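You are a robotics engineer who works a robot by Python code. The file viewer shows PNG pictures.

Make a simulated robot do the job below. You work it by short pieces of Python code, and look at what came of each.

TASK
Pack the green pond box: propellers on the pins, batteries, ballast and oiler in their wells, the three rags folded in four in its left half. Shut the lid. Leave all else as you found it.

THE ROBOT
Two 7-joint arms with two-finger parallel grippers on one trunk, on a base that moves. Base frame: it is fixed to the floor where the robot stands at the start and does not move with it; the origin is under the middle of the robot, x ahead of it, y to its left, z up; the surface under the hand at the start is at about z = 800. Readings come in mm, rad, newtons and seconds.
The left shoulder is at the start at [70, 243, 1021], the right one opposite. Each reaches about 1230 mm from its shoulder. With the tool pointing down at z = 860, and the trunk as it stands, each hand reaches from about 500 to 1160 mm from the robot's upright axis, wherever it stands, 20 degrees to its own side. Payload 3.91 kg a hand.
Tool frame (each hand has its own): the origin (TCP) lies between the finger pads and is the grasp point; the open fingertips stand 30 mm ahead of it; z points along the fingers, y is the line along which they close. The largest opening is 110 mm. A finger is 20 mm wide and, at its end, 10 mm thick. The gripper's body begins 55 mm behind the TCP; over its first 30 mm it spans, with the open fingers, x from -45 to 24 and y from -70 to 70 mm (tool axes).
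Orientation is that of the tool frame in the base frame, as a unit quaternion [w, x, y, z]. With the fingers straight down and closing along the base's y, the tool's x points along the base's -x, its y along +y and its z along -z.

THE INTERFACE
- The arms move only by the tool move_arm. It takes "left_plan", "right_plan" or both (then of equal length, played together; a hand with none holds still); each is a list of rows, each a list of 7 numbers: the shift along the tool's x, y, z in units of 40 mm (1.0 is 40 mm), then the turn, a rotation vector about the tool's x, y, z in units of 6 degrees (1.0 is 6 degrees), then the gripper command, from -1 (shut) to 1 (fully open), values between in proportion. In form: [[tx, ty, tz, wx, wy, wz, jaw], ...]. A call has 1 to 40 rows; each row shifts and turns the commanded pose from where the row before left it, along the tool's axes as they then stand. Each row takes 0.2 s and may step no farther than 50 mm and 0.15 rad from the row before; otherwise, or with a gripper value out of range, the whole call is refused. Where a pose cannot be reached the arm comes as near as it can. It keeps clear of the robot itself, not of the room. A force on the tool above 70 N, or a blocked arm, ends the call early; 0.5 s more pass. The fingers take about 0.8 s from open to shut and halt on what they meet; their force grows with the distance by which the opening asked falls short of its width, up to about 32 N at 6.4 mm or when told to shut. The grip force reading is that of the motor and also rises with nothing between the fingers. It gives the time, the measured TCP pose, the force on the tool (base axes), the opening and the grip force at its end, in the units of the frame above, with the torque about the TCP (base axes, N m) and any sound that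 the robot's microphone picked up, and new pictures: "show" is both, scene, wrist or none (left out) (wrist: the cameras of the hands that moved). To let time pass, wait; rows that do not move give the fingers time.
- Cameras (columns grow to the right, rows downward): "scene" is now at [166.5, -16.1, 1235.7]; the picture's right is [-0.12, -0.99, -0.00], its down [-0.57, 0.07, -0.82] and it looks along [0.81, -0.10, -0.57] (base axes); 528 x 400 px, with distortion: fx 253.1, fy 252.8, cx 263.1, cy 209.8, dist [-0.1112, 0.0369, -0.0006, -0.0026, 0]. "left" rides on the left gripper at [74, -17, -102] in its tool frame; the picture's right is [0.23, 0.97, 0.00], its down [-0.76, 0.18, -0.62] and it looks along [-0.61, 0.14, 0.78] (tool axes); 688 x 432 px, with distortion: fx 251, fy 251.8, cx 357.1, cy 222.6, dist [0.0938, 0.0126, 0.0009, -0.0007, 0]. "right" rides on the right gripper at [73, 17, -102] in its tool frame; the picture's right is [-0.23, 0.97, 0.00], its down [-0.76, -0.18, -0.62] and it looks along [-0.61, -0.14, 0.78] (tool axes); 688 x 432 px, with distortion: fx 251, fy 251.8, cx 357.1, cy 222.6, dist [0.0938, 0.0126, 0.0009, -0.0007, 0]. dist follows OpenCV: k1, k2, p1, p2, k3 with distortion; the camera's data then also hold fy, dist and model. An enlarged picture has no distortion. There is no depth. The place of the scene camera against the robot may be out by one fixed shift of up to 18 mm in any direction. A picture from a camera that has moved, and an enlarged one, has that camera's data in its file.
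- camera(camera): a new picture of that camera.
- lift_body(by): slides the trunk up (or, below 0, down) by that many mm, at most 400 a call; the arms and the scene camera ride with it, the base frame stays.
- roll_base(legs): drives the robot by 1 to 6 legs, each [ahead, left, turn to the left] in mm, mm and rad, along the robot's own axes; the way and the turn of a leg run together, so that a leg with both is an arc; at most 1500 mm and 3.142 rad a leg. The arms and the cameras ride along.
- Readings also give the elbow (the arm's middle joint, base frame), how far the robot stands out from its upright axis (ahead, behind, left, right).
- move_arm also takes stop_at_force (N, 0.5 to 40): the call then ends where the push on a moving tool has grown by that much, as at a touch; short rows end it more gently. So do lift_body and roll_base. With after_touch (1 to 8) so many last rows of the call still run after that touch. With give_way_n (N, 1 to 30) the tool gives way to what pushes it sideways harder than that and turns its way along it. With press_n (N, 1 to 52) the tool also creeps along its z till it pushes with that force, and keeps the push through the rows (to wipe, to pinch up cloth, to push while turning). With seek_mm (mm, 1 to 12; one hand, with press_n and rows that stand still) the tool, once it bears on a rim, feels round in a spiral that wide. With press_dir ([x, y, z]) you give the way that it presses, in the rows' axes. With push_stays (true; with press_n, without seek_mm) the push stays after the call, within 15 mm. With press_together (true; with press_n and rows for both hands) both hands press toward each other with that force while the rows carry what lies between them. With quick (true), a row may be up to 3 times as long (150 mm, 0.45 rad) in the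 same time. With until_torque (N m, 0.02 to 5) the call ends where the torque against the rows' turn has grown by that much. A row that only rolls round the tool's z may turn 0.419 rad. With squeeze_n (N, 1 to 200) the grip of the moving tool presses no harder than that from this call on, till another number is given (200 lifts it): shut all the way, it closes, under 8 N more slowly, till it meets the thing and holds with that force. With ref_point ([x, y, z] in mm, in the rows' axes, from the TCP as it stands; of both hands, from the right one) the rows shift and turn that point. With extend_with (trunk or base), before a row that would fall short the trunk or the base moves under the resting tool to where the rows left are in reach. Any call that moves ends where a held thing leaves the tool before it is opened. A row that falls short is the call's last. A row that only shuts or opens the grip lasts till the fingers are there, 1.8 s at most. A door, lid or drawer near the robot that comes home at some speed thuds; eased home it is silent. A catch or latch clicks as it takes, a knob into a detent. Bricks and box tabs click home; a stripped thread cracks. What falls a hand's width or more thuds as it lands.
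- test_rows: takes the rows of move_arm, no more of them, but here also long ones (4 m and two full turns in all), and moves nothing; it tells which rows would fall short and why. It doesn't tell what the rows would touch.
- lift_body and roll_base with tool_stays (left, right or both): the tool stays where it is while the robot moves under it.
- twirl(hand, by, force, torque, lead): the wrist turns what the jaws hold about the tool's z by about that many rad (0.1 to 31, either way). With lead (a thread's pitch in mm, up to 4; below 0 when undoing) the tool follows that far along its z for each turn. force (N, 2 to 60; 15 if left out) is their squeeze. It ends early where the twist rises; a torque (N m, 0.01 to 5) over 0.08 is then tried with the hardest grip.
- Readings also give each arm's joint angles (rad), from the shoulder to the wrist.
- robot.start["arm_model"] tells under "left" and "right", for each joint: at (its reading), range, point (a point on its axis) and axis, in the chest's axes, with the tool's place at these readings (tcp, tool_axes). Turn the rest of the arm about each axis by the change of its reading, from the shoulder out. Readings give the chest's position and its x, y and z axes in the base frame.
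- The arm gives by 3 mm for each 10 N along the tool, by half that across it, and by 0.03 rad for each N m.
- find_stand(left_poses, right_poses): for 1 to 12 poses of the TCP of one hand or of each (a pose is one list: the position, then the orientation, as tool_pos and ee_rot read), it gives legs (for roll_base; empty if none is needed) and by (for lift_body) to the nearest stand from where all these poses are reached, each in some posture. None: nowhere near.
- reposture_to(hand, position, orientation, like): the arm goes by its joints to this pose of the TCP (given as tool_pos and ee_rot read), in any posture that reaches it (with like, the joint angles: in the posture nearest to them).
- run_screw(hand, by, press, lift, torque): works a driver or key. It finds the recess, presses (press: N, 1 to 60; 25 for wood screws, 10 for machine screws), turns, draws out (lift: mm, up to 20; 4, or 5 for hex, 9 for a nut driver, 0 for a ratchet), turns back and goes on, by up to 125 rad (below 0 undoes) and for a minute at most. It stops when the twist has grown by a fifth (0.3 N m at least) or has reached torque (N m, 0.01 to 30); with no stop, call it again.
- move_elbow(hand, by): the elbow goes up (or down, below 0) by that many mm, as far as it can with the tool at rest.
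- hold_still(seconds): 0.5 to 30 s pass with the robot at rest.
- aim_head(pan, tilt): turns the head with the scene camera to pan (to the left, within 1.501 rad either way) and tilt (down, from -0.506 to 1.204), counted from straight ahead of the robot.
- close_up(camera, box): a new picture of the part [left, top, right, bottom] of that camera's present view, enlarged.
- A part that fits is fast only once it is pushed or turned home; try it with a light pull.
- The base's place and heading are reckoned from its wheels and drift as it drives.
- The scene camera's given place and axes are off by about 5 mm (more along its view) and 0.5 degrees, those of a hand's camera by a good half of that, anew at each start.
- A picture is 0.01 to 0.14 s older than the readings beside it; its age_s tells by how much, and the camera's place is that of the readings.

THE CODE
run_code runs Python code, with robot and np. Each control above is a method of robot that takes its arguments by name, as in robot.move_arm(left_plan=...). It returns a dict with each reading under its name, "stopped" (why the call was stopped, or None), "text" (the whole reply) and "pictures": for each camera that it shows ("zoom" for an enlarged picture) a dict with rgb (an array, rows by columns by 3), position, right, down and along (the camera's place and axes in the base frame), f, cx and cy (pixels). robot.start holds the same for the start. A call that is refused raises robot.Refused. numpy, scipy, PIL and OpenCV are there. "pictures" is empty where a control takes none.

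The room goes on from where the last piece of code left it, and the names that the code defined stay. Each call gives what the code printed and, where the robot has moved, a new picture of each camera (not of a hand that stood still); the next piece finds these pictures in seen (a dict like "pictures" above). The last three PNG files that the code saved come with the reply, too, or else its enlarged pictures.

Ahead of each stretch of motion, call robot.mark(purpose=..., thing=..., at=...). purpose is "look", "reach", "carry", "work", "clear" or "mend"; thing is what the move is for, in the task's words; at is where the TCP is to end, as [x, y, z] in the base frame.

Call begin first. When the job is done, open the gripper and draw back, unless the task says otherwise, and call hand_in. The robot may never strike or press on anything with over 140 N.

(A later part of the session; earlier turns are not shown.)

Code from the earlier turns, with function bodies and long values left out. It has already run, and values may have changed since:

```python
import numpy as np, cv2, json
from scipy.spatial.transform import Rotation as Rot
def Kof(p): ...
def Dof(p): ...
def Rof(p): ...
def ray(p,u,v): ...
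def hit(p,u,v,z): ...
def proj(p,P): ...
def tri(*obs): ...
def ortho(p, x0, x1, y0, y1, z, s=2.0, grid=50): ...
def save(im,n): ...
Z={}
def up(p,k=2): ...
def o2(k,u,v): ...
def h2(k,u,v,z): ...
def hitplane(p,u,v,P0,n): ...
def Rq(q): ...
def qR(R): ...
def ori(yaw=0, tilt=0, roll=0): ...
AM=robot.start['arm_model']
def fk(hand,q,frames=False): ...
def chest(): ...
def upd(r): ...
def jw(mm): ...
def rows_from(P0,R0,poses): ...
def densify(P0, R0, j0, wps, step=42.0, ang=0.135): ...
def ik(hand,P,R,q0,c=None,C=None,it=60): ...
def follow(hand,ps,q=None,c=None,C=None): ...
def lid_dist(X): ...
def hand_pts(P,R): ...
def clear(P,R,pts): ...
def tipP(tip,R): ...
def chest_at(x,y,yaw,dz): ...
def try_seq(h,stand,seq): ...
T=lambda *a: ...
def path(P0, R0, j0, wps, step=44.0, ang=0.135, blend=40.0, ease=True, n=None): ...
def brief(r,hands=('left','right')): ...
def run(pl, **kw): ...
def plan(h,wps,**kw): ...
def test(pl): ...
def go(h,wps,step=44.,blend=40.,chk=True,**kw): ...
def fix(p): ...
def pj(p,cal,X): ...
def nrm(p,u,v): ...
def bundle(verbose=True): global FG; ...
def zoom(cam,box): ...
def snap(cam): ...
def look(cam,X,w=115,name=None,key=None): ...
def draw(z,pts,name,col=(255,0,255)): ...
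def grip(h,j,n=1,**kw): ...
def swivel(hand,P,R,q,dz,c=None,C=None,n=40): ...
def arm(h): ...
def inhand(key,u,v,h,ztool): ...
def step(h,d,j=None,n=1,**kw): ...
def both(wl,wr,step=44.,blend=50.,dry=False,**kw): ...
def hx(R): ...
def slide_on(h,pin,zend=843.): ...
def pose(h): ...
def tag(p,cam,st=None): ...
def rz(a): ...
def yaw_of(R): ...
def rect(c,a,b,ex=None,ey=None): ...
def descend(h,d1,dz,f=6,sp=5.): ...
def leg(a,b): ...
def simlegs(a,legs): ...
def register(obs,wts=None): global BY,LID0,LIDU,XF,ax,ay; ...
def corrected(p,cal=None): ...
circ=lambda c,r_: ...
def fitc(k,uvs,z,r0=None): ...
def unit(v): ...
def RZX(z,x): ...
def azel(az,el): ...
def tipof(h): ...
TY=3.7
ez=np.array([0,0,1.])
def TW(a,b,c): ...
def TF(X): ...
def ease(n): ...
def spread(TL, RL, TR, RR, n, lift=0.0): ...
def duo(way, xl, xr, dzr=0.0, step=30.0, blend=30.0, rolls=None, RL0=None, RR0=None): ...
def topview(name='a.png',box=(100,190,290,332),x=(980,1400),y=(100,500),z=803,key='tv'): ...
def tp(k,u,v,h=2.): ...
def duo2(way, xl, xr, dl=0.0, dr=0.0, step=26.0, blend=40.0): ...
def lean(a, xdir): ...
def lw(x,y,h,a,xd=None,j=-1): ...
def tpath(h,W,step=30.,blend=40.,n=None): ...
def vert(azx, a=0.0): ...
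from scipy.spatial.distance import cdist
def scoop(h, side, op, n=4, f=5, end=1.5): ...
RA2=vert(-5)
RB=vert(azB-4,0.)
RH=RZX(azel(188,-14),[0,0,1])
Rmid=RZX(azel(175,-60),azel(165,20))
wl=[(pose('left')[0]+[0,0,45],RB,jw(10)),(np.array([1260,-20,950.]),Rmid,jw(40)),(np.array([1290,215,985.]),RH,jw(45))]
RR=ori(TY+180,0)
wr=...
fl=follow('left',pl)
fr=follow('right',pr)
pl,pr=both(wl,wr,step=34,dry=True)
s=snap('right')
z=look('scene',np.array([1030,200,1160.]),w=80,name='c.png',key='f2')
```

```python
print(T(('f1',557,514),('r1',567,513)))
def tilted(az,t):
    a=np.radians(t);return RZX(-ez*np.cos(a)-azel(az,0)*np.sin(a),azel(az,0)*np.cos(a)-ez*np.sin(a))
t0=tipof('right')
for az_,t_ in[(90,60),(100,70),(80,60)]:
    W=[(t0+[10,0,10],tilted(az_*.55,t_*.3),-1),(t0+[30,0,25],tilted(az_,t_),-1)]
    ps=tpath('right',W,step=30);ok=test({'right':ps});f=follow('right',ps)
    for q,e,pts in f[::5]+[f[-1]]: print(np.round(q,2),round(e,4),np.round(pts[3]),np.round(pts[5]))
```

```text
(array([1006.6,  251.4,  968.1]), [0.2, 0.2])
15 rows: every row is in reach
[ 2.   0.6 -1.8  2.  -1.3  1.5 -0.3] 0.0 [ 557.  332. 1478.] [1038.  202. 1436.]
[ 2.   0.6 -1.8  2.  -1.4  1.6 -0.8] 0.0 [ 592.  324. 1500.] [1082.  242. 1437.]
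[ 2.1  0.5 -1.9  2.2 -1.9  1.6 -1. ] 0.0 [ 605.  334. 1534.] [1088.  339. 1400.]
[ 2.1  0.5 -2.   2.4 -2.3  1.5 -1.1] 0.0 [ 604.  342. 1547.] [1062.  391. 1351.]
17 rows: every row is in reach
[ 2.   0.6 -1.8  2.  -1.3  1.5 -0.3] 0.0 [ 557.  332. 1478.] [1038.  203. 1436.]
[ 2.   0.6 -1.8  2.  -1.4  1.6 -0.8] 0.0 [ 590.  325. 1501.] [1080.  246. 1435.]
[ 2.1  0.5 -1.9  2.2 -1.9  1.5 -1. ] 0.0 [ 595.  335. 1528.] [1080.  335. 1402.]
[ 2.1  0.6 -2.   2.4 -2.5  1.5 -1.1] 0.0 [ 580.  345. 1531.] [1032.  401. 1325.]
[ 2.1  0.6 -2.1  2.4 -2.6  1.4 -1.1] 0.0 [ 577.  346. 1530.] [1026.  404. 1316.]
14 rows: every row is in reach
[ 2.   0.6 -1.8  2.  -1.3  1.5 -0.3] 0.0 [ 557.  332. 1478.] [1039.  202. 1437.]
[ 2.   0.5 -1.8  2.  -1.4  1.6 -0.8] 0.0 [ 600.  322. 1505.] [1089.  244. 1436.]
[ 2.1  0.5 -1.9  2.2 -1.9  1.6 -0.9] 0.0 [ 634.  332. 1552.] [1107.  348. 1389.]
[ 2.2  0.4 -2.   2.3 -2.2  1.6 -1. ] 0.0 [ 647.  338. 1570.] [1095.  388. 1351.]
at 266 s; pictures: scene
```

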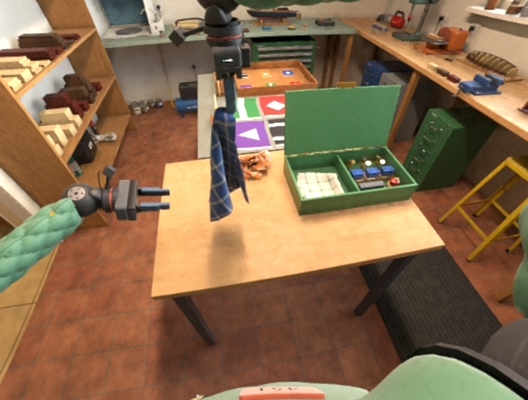

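```python
W=[(t0+[5,-10,5],tilted(55,18),-1),(t0+[15,-25,10],tilted(100,60),-1)]
ps=tpath('right',W,step=30)
robot.mark(purpose='work',thing='blue rag',at=[float(v) for v in ps[-1][0]])
if test({'right':ps}): r=run({'right':ps})
z=look('scene',np.array([1050,190,1020.]),w=200,name='a.png',key='f1')
s=snap('left');save(up(s),'b.png');Z['l1']=s
s=snap('right');save(up(s),'c.png');Z['r1']=s
```

```text
16 rows: every row is in reach
t=270.3 stop=None
 right P=[1041.0, 199.4, 1240.8] open=2.0 grip=23.3 F=[-1.4, 0.3, 0.5] q=[2.082, 0.646, -1.99, 2.374, -2.445, 1.347, -1.292] elbow=[536.0, 355.0, 1503.0] right joints allow a turn about the tool's z of: [5.236, -2.269]
at 272 s; pictures: scene, right, a.png, b.png, c.png
```

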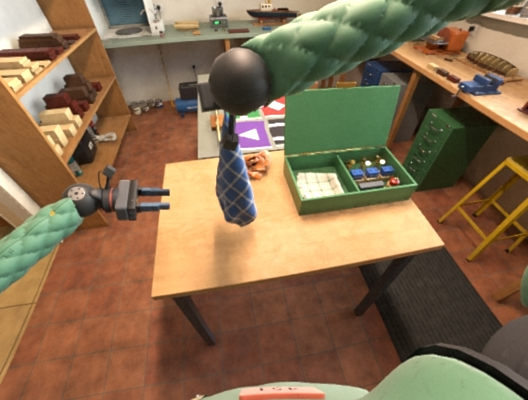

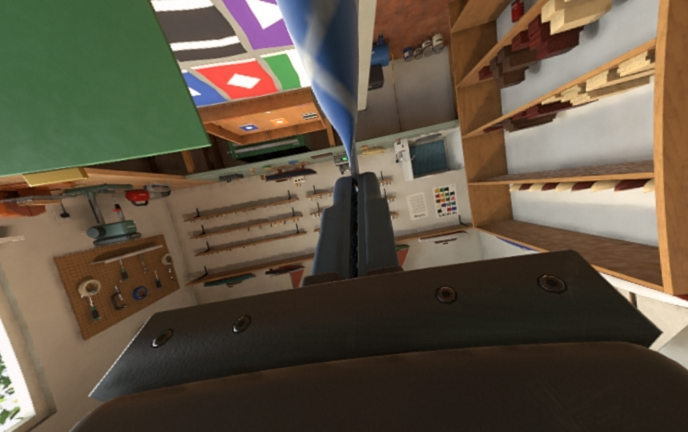

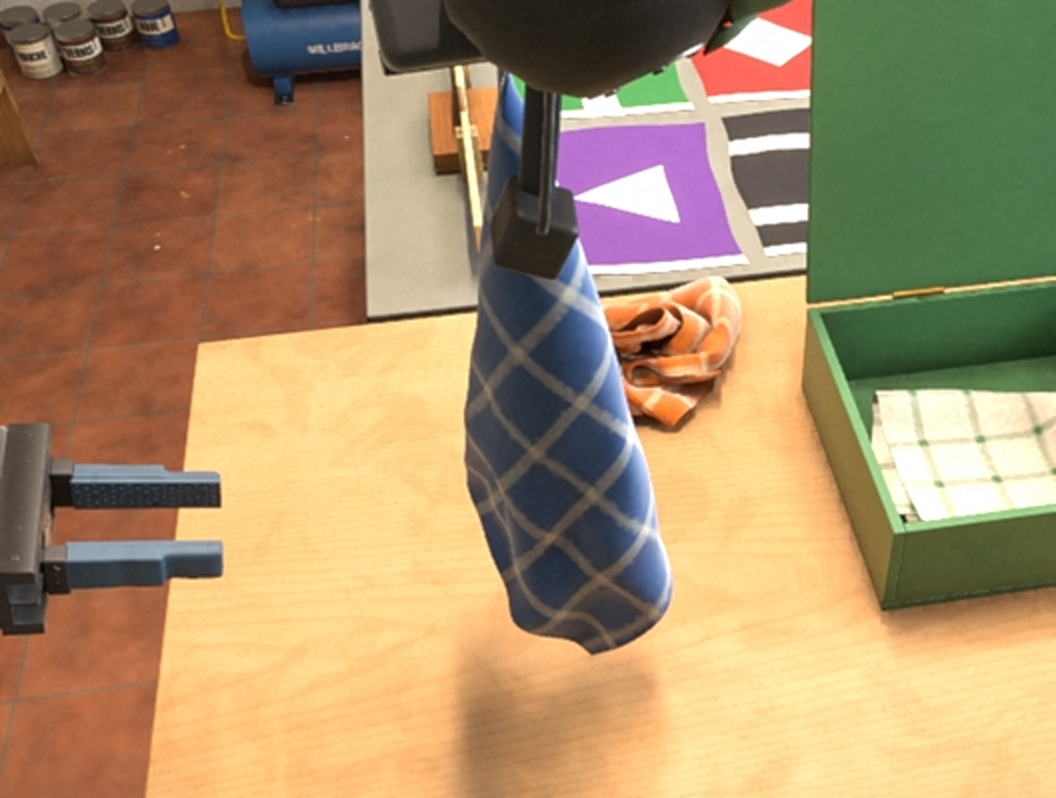

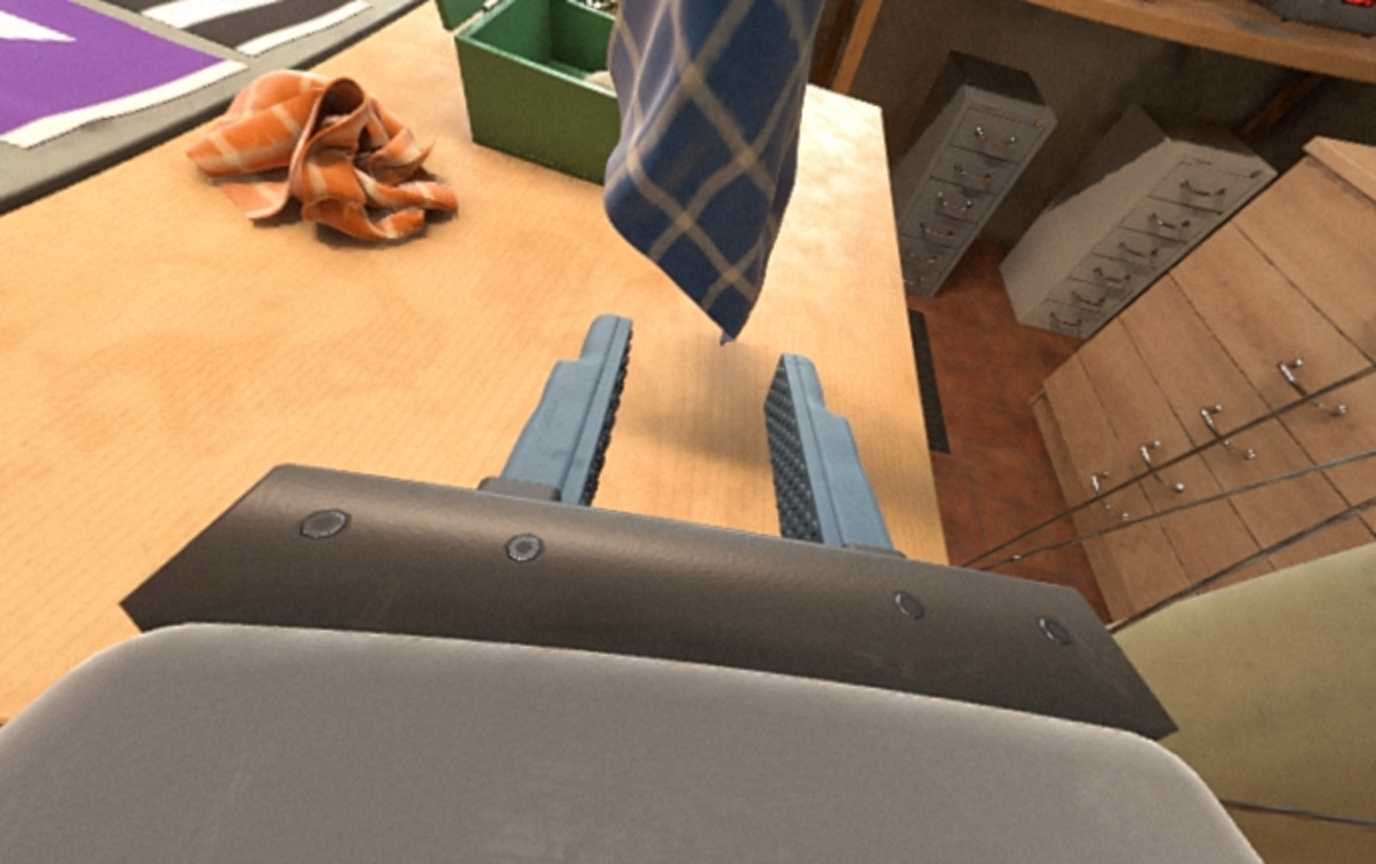

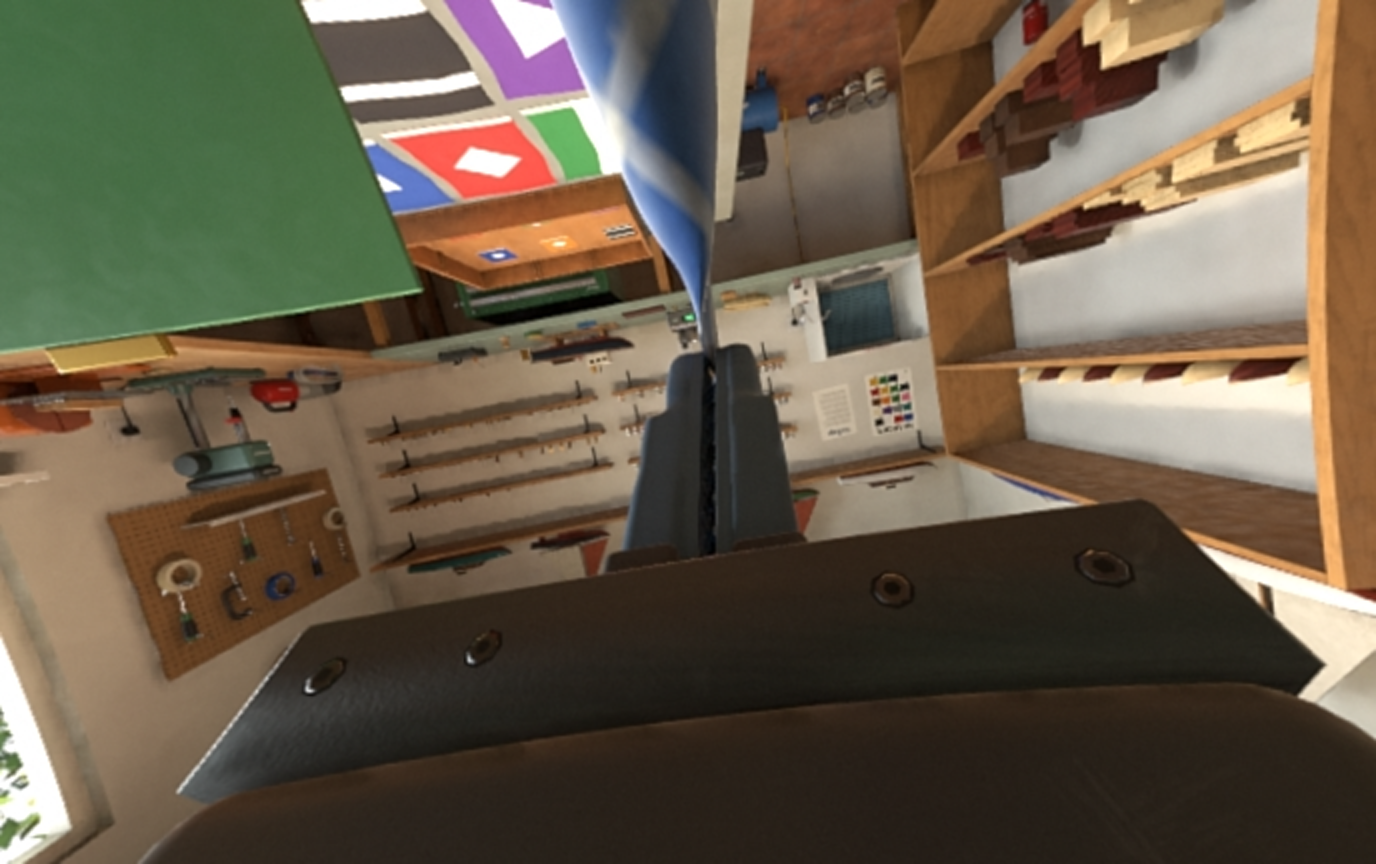

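```python
def spun(spin,paz,el):
    # orientation with the fingers pointing to (paz,el), reached from vert(spin) by the shortest swing
    z=azel(paz,el);axs=np.cross(-ez,z);an=np.arctan2(np.linalg.norm(axs),-z[2])
    return Rot.from_rotvec(unit(axs)*an)*vert(spin) if an>1e-6 else vert(spin)
t0=tipof('right');lo,hi=np.array(AM['right']['range']).T
res=[]
for tip in [np.array([1080,230,1230.]),np.array([1130,290,1230.])]:
  for spin in (215,235,250):
    for paz in (-60,-35,-10):
      for el in (-45,-25,-5):
        W=[((t0+tip)/2,spun((100+spin)/2,(paz-80)/2,(el-30)/2),-1),(tip,spun(spin,paz,el),-1)]
        ps=tpath('right',W,step=40);f=follow('right',ps);q=f[-1][0]
        if max(x[1] for x in f)<1e-3: res.append((spin,tip[0],paz,el,np.round(q,2),round(min((q-lo).min(),(hi-q).min()),2),round(min(x[0][5] for x in f),2)))
for x in res: print(x)
```

```text
(215, np.float64(1080.0), -60, -45, array([ 2.6,  0.4, -2.4,  2.4, -2.2,  0.6, -3. ]), np.float64(0.03), np.float64(0.59))
(215, np.float64(1080.0), -60, -25, array([ 2.4,  0.5, -2.4,  2.5, -2.8,  0.9, -2.6]), np.float64(0.05), np.float64(0.93))
(215, np.float64(1080.0), -35, -45, array([ 2.6,  0.5, -2.5,  2.3, -2.2,  0.2, -3. ]), np.float64(0.01), np.float64(0.18))
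(215, np.float64(1080.0), -35, -25, array([ 2.3,  0.8, -2.3,  2.4, -2.9,  0.5, -2.6]), np.float64(0.01), np.float64(0.46))
(215, np.float64(1080.0), -10, -25, array([ 2.3,  0.8, -2.3,  2.2, -2.8, -0.1, -2.5]), np.float64(0.06), np.float64(-0.11))
(215, np.float64(1080.0), -10, -5, array([ 1.6,  1. , -1.7,  2.2, -2.9, -0.1, -2.7]), np.float64(0.0), np.float64(-0.08))
(235, np.float64(1080.0), -60, -25, array([ 2.5,  0.4, -2.5,  2.5, -2.8,  0.9, -2.9]), np.float64(0.04), np.float64(0.9))
(235, np.float64(1080.0), -35, -25, array([ 2.3,  0.8, -2.3,  2.4, -2.9,  0.5, -3. ]), np.float64(0.0), np.float64(0.46))
(235, np.float64(1080.0), -10, -25, array([ 2.3,  0.8, -2.3,  2.2, -2.9, -0.1, -2.8]), np.float64(0.01), np.float64(-0.11))
(215, np.float64(1130.0), -60, -45, array([ 2.5,  0.3, -2.3,  2.4, -2.1,  0.7, -2.9]), np.float64(0.1), np.float64(0.72))
(215, np.float64(1130.0), -35, -45, array([ 2.5,  0.5, -2.4,  2.4, -2.2,  0.4, -2.8]), np.float64(0.13), np.float64(0.36))
(215, np.float64(1130.0), -35, -25, array([ 2.2,  0.7, -2.2,  2.5, -2.9,  0.6, -2.5]), np.float64(0.01), np.float64(0.64))
(215, np.float64(1130.0), -10, -45, array([ 2.6,  0.4, -2.6,  2.3, -2.5, -0.2, -2.5]), np.float64(0.0), np.float64(-0.16))
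(215, np.float64(1130.0), -10, -25, array([ 2.2,  0.8, -2.2,  2.4, -2.8,  0.1, -2.4]), np.float64(0.04), np.float64(0.07))
(215, np.float64(1130.0), -10, -5, array([ 1.5,  0.9, -1.6,  2.4, -2.9,  0.1, -2.7]), np.float64(0.0), np.float64(0.12))
(235, np.float64(1130.0), -60, -45, array([ 2.7,  0.2, -2.4,  2.4, -2.3,  0.5, -3. ]), np.float64(0.01), np.float64(0.53))
(235, np.float64(1130.0), -35, -45, array([ 2.6,  0.4, -2.5,  2.4, -2.4,  0.3, -2.9]), np.float64(0.08), np.float64(0.27))
(235, np.float64(1130.0), -35, -25, array([ 2.2,  0.7, -2.2,  2.5, -2.9,  0.6, -2.9]), np.float64(0.0), np.float64(0.64))
(235, np.float64(1130.0), -10, -45, array([ 2.6,  0.4, -2.6,  2.3, -2.5, -0.2, -2.9]), np.float64(0.0), np.float64(-0.16))
(235, np.float64(1130.0), -10, -25, array([ 2.2,  0.8, -2.2,  2.4, -2.9,  0.1, -2.7]), np.float64(0.01), np.float64(0.07))
(250, np.float64(1130.0), -60, -45, array([ 2.8,  0.1, -2.5,  2.4, -2.4,  0.4, -3. ]), np.float64(0.0), np.float64(0.41))
(250, np.float64(1130.0), -35, -45, array([ 2.7,  0.3, -2.5,  2.4, -2.6,  0.2, -3. ]), np.float64(0.04), np.float64(0.23))
(250, np.float64(1130.0), -10, -45, array([ 2.6,  0.4, -2.5,  2.3, -2.7, -0.1, -2.9]), np.float64(0.03), np.float64(-0.14))
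(250, np.float64(1130.0), -10, -25, array([ 2.2,  0.8, -2.2,  2.4, -2.9,  0.1, -3. ]), np.float64(0.0), np.float64(0.07))
at 272 s; pictures: none, as the robot has not moved
```

```python
for tip,spin,paz,el in [((1130,290,1230),215,-50,-45),((1130,290,1230),228,-40,-45),((1160,300,1230),228,-40,-48),((1160,300,1230),240,-35,-45),((1180,280,1230),235,-35,-45),((1180,280,1230),250,-35,-40)]:
    tip=np.array(tip,float)
    W=[((t0+tip)/2,spun((100+spin)/2,(paz-80)/2,(el-30)/2),-1),(tip,spun(spin,paz,el),-1)]
    ps=tpath('right',W,step=40);f=follow('right',ps);print(tip,spin,np.round(f[-1][0],2),np.round(f[-1][2][3]));test({'right':ps})
```

```text
[1130.  290. 1230.] 215 [ 2.5  0.4 -2.3  2.4 -2.2  0.6 -2.9] [ 646.  458. 1703.]
15 rows: every row is in reach
[1130.  290. 1230.] 228 [ 2.6  0.4 -2.4  2.4 -2.3  0.4 -2.9] [ 654.  483. 1724.]
17 rows: every row is in reach
[1160.  300. 1230.] 228 [ 2.6  0.3 -2.4  2.4 -2.2  0.3 -3. ] [ 704.  492. 1745.]
17 rows: every row is in reach
[1160.  300. 1230.] 240 [ 2.6  0.3 -2.4  2.4 -2.5  0.3 -2.9] [ 692.  488. 1739.]
18 rows: every row is in reach
[1180.  280. 1230.] 235 [ 2.6  0.3 -2.4  2.3 -2.4  0.3 -2.9] [ 706.  473. 1732.]
17 rows: every row is in reach
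[1180.  280. 1230.] 250 [ 2.6  0.3 -2.4  2.4 -2.7  0.3 -2.9] [ 695.  462. 1722.]
19 rows: every row is in reach
at 273 s; pictures: scene
```

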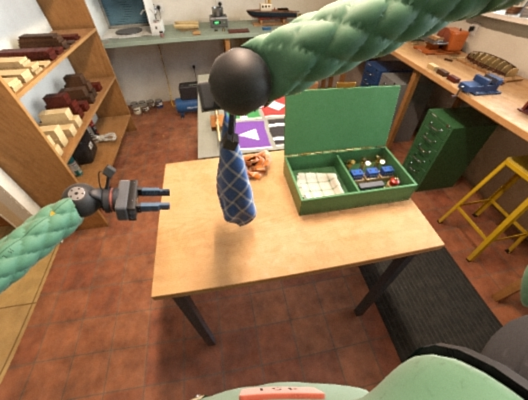

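```python
X=np.array([660,480,1720.]);found=[]
allp=dict(Z);allp.update({'start_'+k:v for k,v in robot.start['pictures'].items()})
for k,p in allp.items():
    try:
        d=X-np.array(p['position']);
        if d@np.array(p['along'])>0:
            u,v=proj(p,X)[0];H,W_=p['rgb'].shape[:2]
            if 0<u<W_ and 0<v<H: found.append((k,round(u),round(v)))
    except Exception as e: pass
print(found)
for tip,spin,paz,el in [((1150,290,1215),228,-40,-35),((1160,280,1215),232,-40,-30),((1170,270,1215),232,-35,-30),((1170,270,1215),232,-25,-25)]:
    tip=np.array(tip,float)
    W=[((t0+tip)/2,spun((100+spin)/2,(paz-80)/2,(el-30)/2),-1),(tip,spun(spin,paz,el),-1)]
    ps=tpath('right',W,step=40);f=follow('right',ps);print(tip,spin,np.round(f[-1][0],2),np.round(f[-1][2][3]));test({'right':ps})
```

```text
[]
[1150.  290. 1215.] 228 [ 2.4  0.4 -2.3  2.4 -2.7  0.6 -2.7] [ 630.  422. 1665.]
16 rows: every row is in reach
[1160.  280. 1215.] 232 [ 2.4  0.5 -2.3  2.4 -2.8  0.7 -2.7] [ 623.  399. 1637.]
17 rows: every row is in reach
[1170.  270. 1215.] 232 [ 2.3  0.5 -2.3  2.4 -2.8  0.6 -2.7] [ 606.  389. 1615.]
16 rows: every row is in reach
[1170.  270. 1215.] 232 [ 2.1  0.7 -2.1  2.4 -2.9  0.5 -2.8] [ 533.  364. 1514.]
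16 rows: every row is in reach
at 273 s; pictures: scene
```

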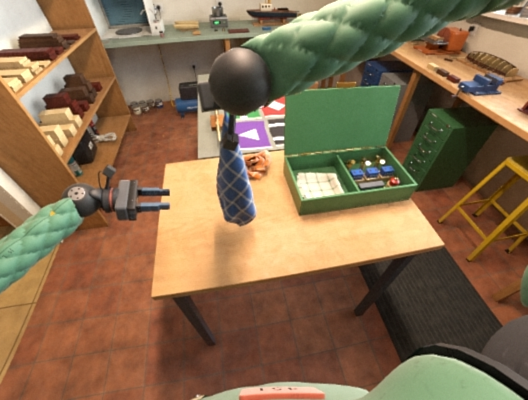

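```python
tip=np.array([1160,275,1218.]);spin,paz,el=230,-32,-28
W=[((t0+tip)/2,spun((100+spin)/2,(paz-80)/2,(el-30)/2),-1),(tip,spun(spin,paz,el),-1)]
pr=tpath('right',W,step=40)
RH=RZX(azel(150,-14),[0,0,1])
pl=tpath('left',[(np.array([1280,205,985.]),RZX(azel(172,-14),[0,0,1]),jw(45)),(np.array([1295,205,990.]),RH,jw(45))],n=len(pr))
robot.mark(purpose='work',thing='blue rag',at=[float(v) for v in pr[-1][0]])
if test({'left':pl,'right':pr}): r=run({'left':pl,'right':pr})
z=look('scene',np.array([1190,260,1020.]),w=200,name='a.png',key='f1')
s=snap('left');save(up(s),'b.png');Z['l1']=s
```

```text
16 rows: every row is in reach
t=277.1 stop=None
 left P=[1321.0, 191.6, 997.3] open=42.9 grip=0.0 F=[0.2, 0.4, 0.3] q=[0.723, 0.796, -0.777, 1.607, -0.798, 1.655, -1.484] elbow=[1673.0, 568.0, 1014.0]
 right P=[1138.3, 289.7, 1232.0] open=2.0 grip=23.6 F=[-1.0, 0.7, 1.9] q=[2.26, 0.583, -2.203, 2.426, -2.813, 0.578, -2.749] elbow=[559.0, 383.0, 1575.0] left joints allow a turn about the tool's z of: [1.745, -5.236] right joints allow a turn about the tool's z of: [6.283, -0.175]
at 278 s; pictures: scene, right, left, a.png, b.png
```

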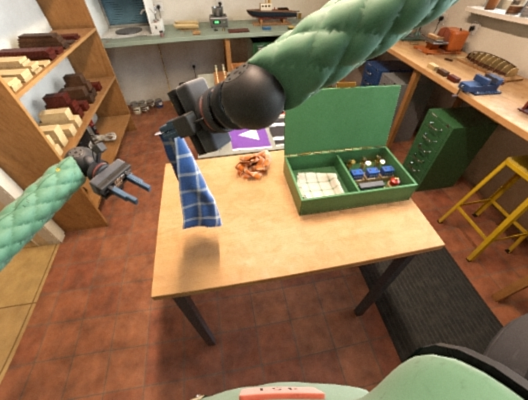

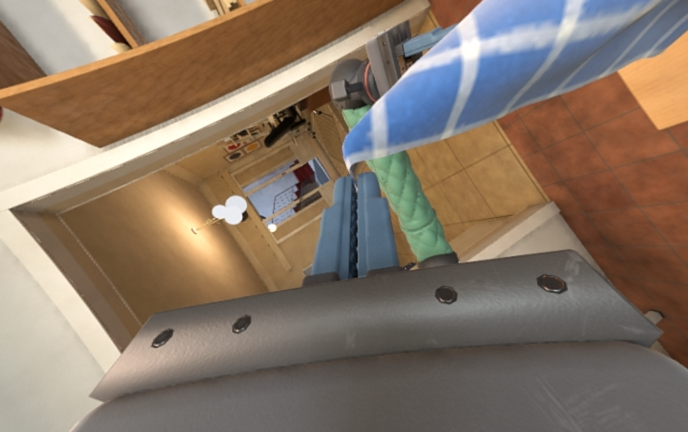

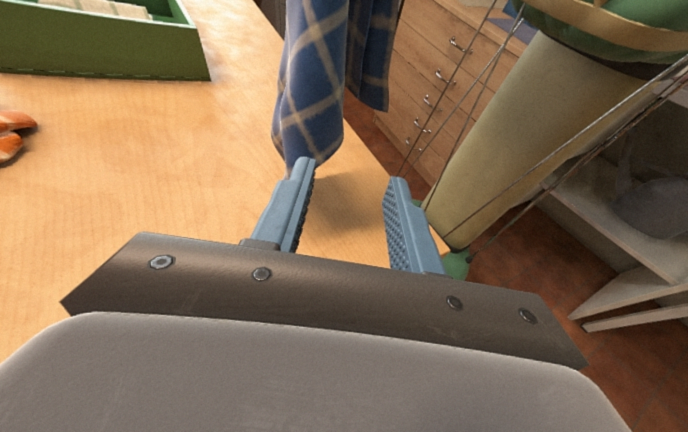

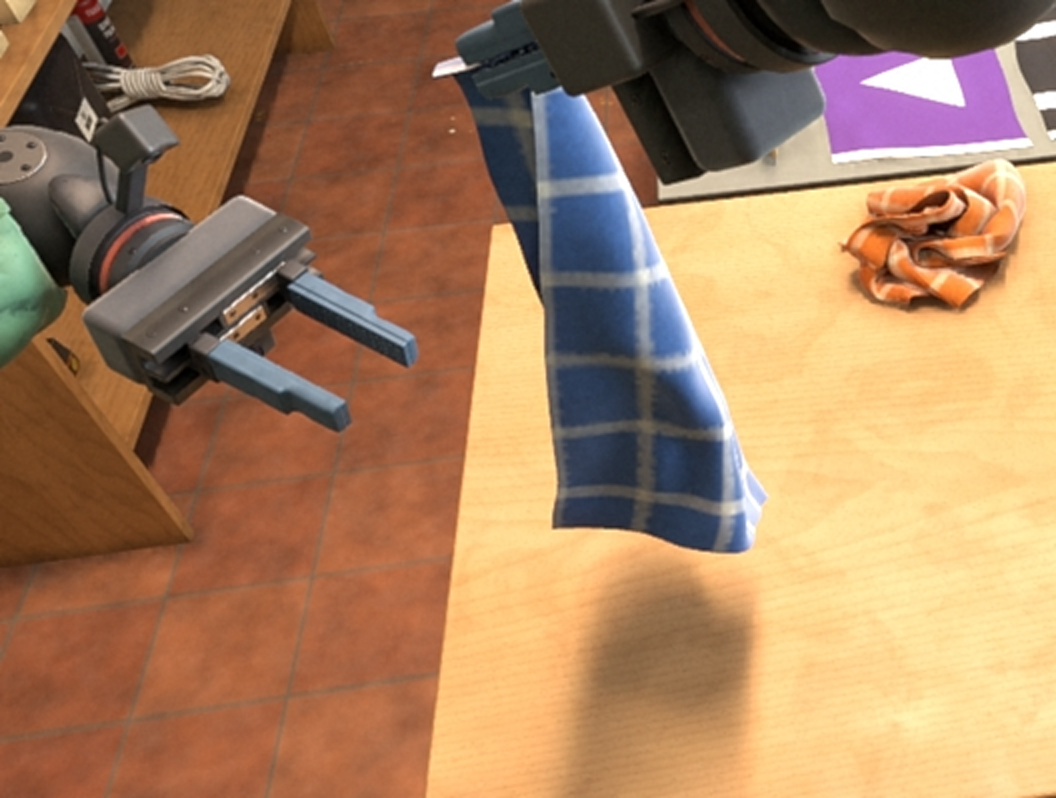

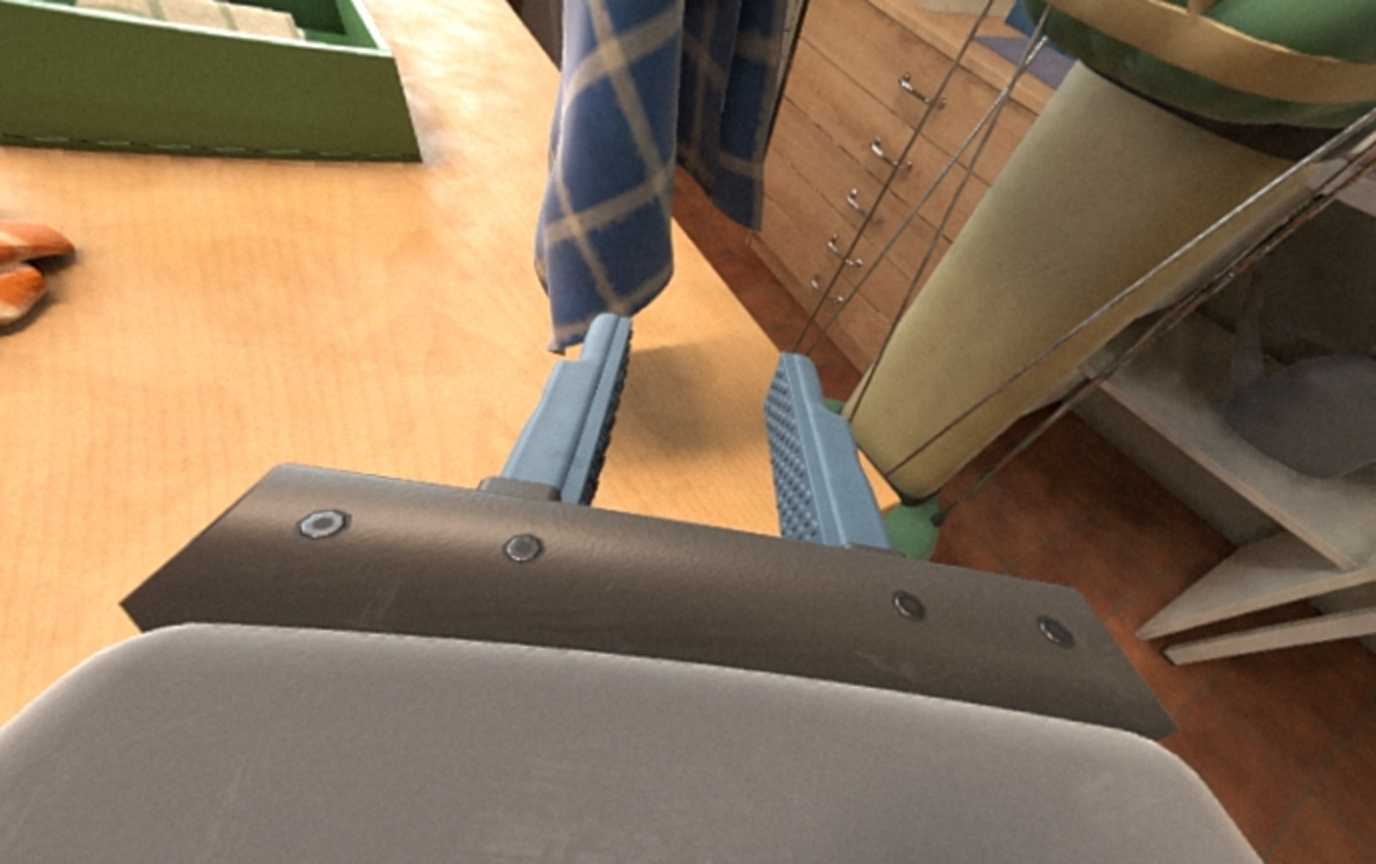

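```python
r=robot.hold_still(seconds=1.0)
z=zoom('left',[300,20,440,140]);save(up(z),'a.png');Z['l1']=z
z=look('scene',np.array([1160,305,985.]),w=70,name='b.png',key='f1')
z=zoom('left',[300,20,440,140]);save(up(z),'c.png');Z['l2']=z
```

```text
at 283 s; pictures: scene, a.png, b.png, c.png
```

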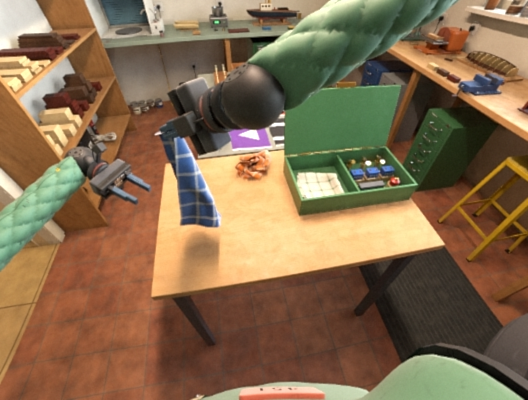

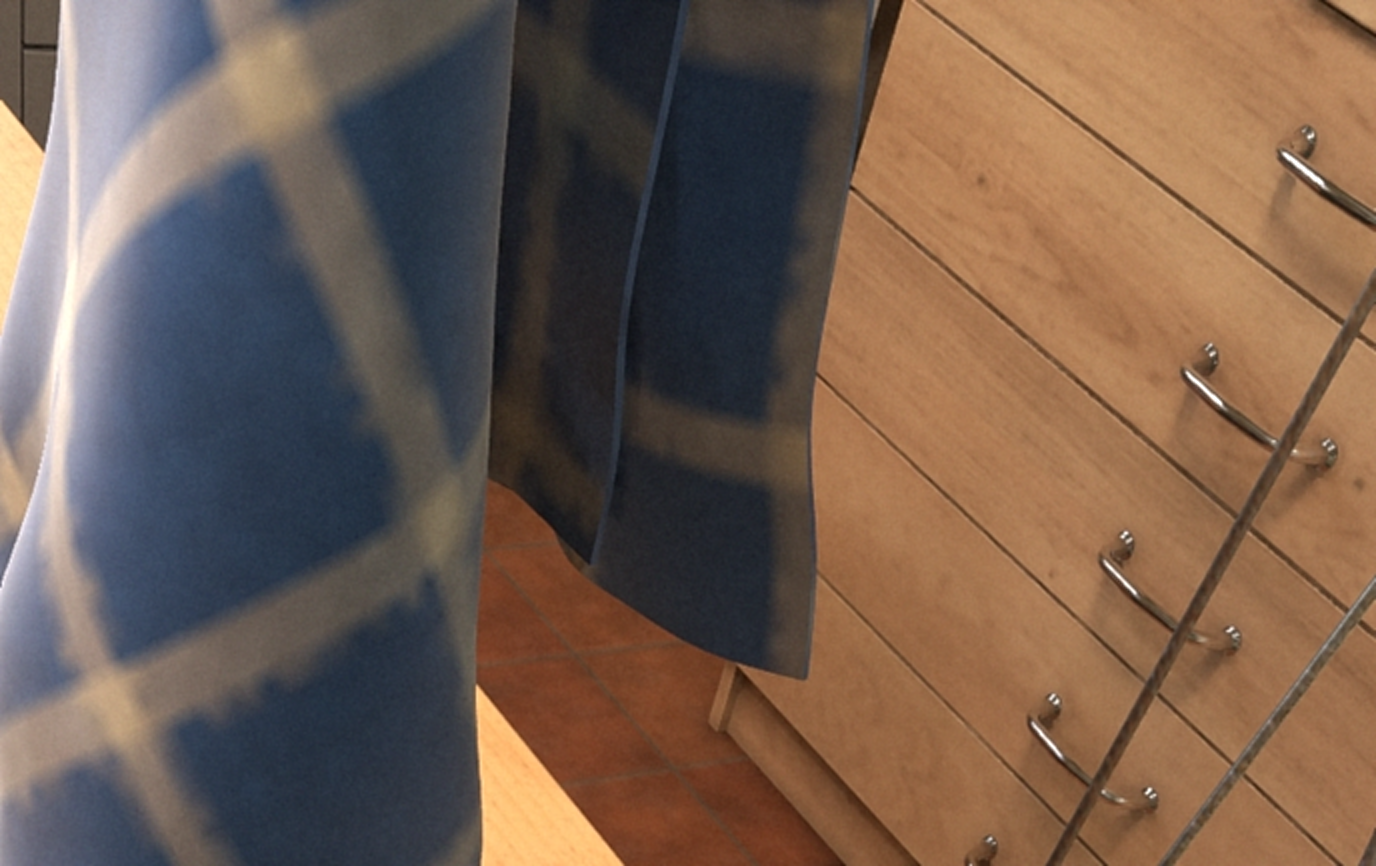

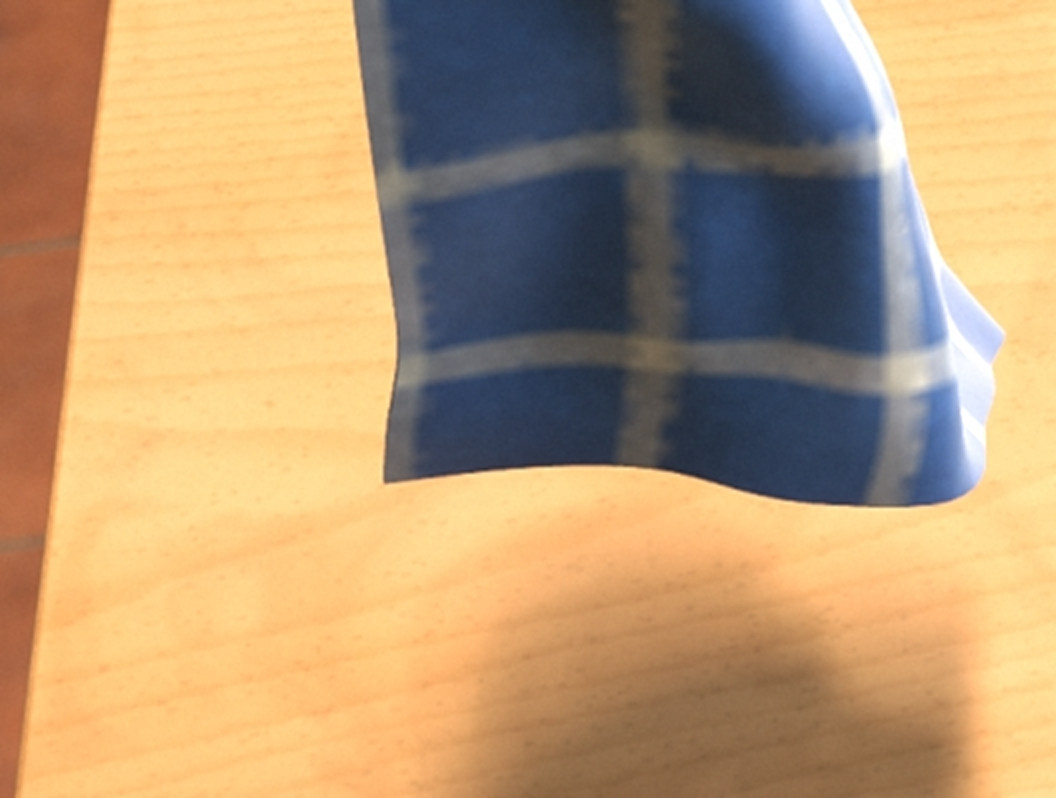

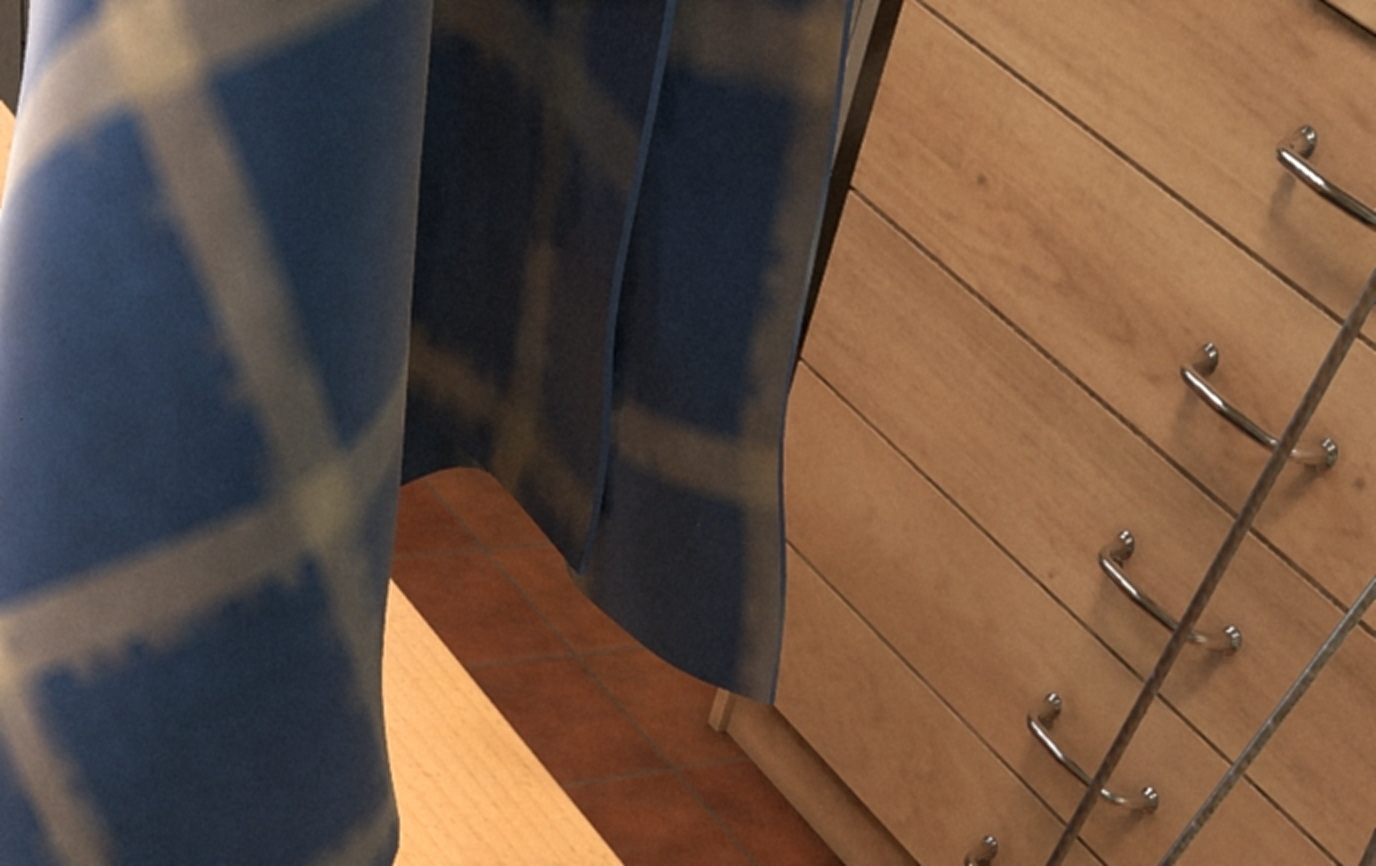

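```python
for k,b,s1,s2 in [('l1',(806,679),(808,458),(628,418)),('l2',(774,705),(781,470),(615,430))]:
    B_,e=T(('f1',385,483),(k,*b));S1,e1=T(('f1',398,367),(k,*s1));print(np.round(B_,1),e,np.round(S1,1),e1)
    # the inner stripe crossing
    print(np.round(T(('f1',630,350),(k,*s2))[0],1),T(('f1',630,350),(k,*s2))[1])
print(tipof('right'),tipof('left'))
```

```text
[1192.4  301.3  960.5] [0.7, 0.7] [1184.3  297.   986. ] [0.8, 0.8]
[1149.2  290.4  974.6] [3.0, 3.0]
[1193.1  297.8  956.9] [0.1, 0.1] [1184.4  294.4  984. ] [0.2, 0.2]
[1149.4  288.8  973. ] [2.8, 2.8]
[1160.8  275.9 1217.9] [1295.5  204.7  990. ]
at 283 s; pictures: none, as the robot has not moved
```

```python
RH=RZX(azel(190,-10),[0,0,1]);zd=RH.apply([0,0,1]);tg=np.array([1190,298,974.])+zd*22
W=[(tg-zd*85+[0,-8,0],RZX(azel(183,-11),[0,0,1]),jw(32)),(tg-zd*45,RH,jw(30)),(tg,RH,jw(30))]
pl=tpath('left',W,step=28,blend=30)
robot.mark(purpose='reach',thing='blue rag',at=[float(v) for v in pl[-1][0]])
if test({'left':pl}): r=run({'left':pl})
z=zoom('left',[250,60,450,260]);save(up(z),'a.png');Z['l1']=z
z=look('scene',np.array([1180,300,985.]),w=70,name='b.png',key='f1')
```

```text
9 rows: every row is in reach
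t=286.1 stop=None
 left P=[1198.1, 300.5, 975.3] open=29.6 grip=0.1 F=[0.7, 0.2, 0.0] q=[0.38, 0.955, -0.756, 2.142, -1.033, 0.646, -1.197] elbow=[1721.0, 706.0, 995.0] left joints allow a turn about the tool's z of: [1.92, -5.934]
at 287 s; pictures: scene, left, a.png, b.png
```

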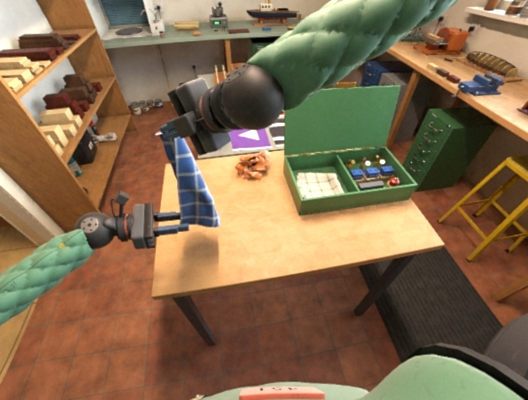

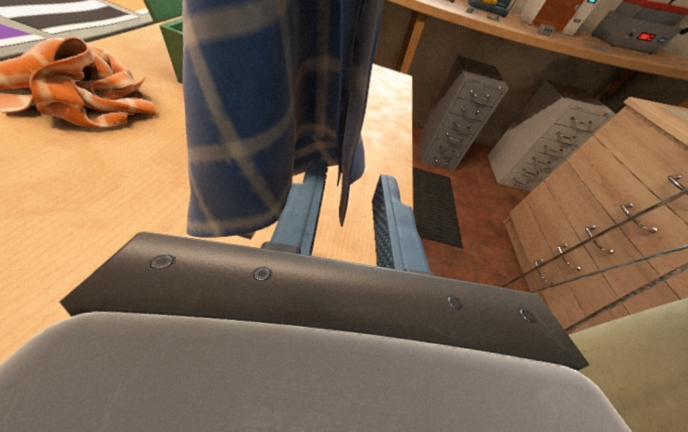

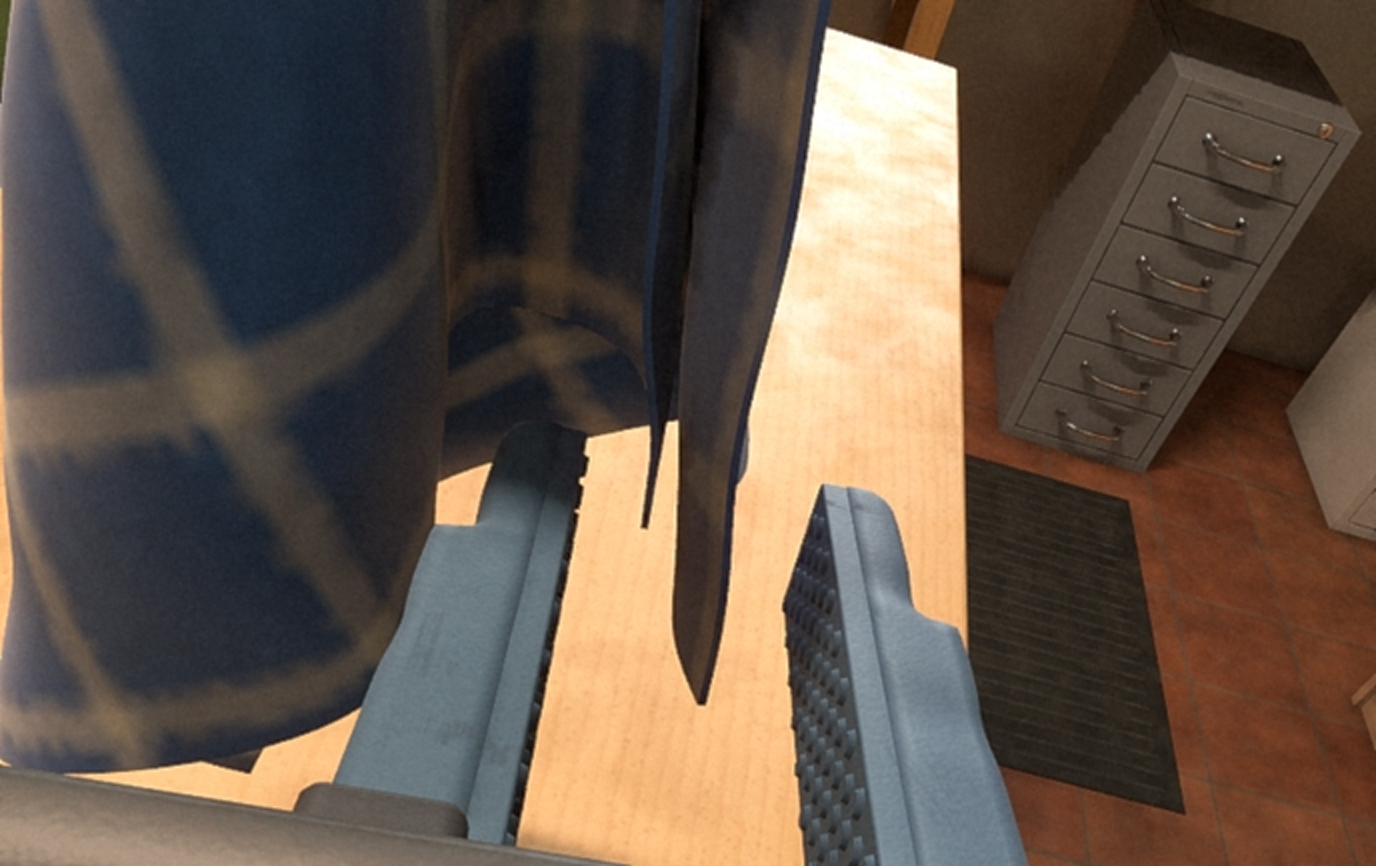

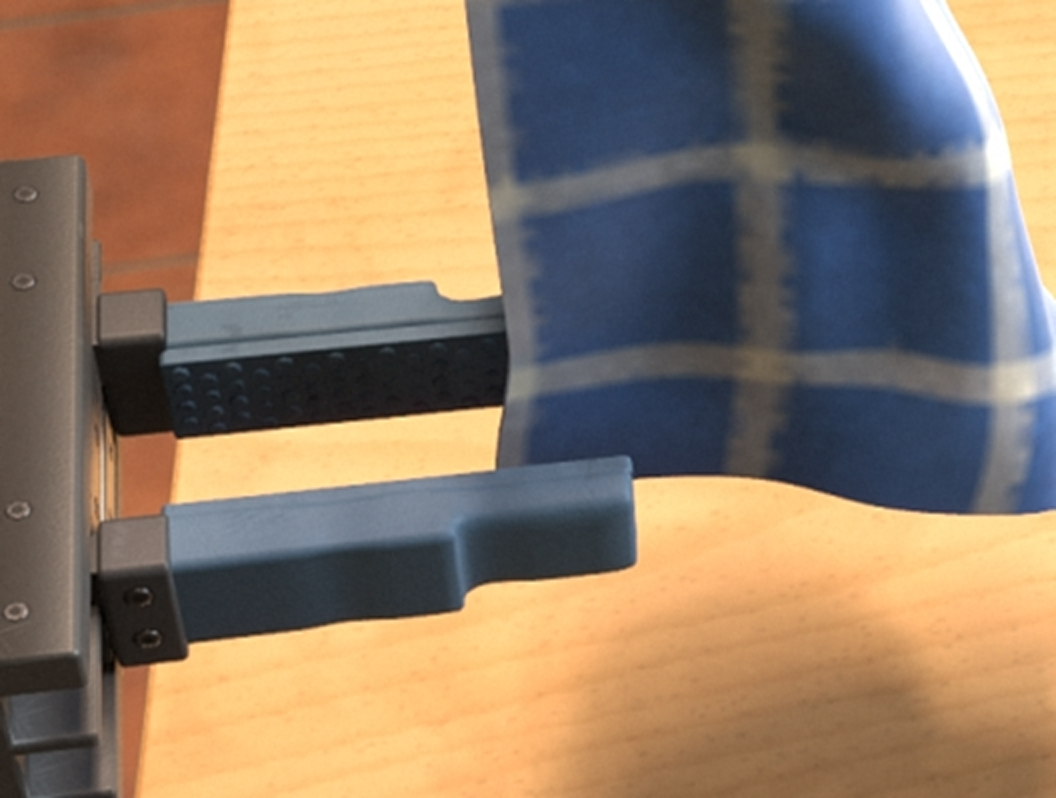

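```python
P,R=pose('left')
D_,e=T(('l2',580,572),('l1',645,528));print(np.round(D_,1),e,np.round(R.inv().apply(D_-tipof('left')),1))
B2,e=T(('l2',774,705),('l1',703,705));print(np.round(B2,1),e,np.round(R.inv().apply(B2-tipof('left')),1))
for yy in(-6,-3): print(np.round(R.inv().apply(hitplane(*o2('l2',607,440),tipof('left')+R.apply([0,yy,0]),R.apply([0,1,0]))-tipof('left')),1))
```

```text
[1155.3  287.3  954.4] [0.3, 0.3] [-13.   -4.7  16.8]
[1185.2  303.7  951.9] [0.6, 0.6] [-21.    6.6 -14.4]
[ 5.6 -6.  12.3]
[ 4.2 -3.  15.9]
at 287 s; pictures: none, as the robot has not moved
```

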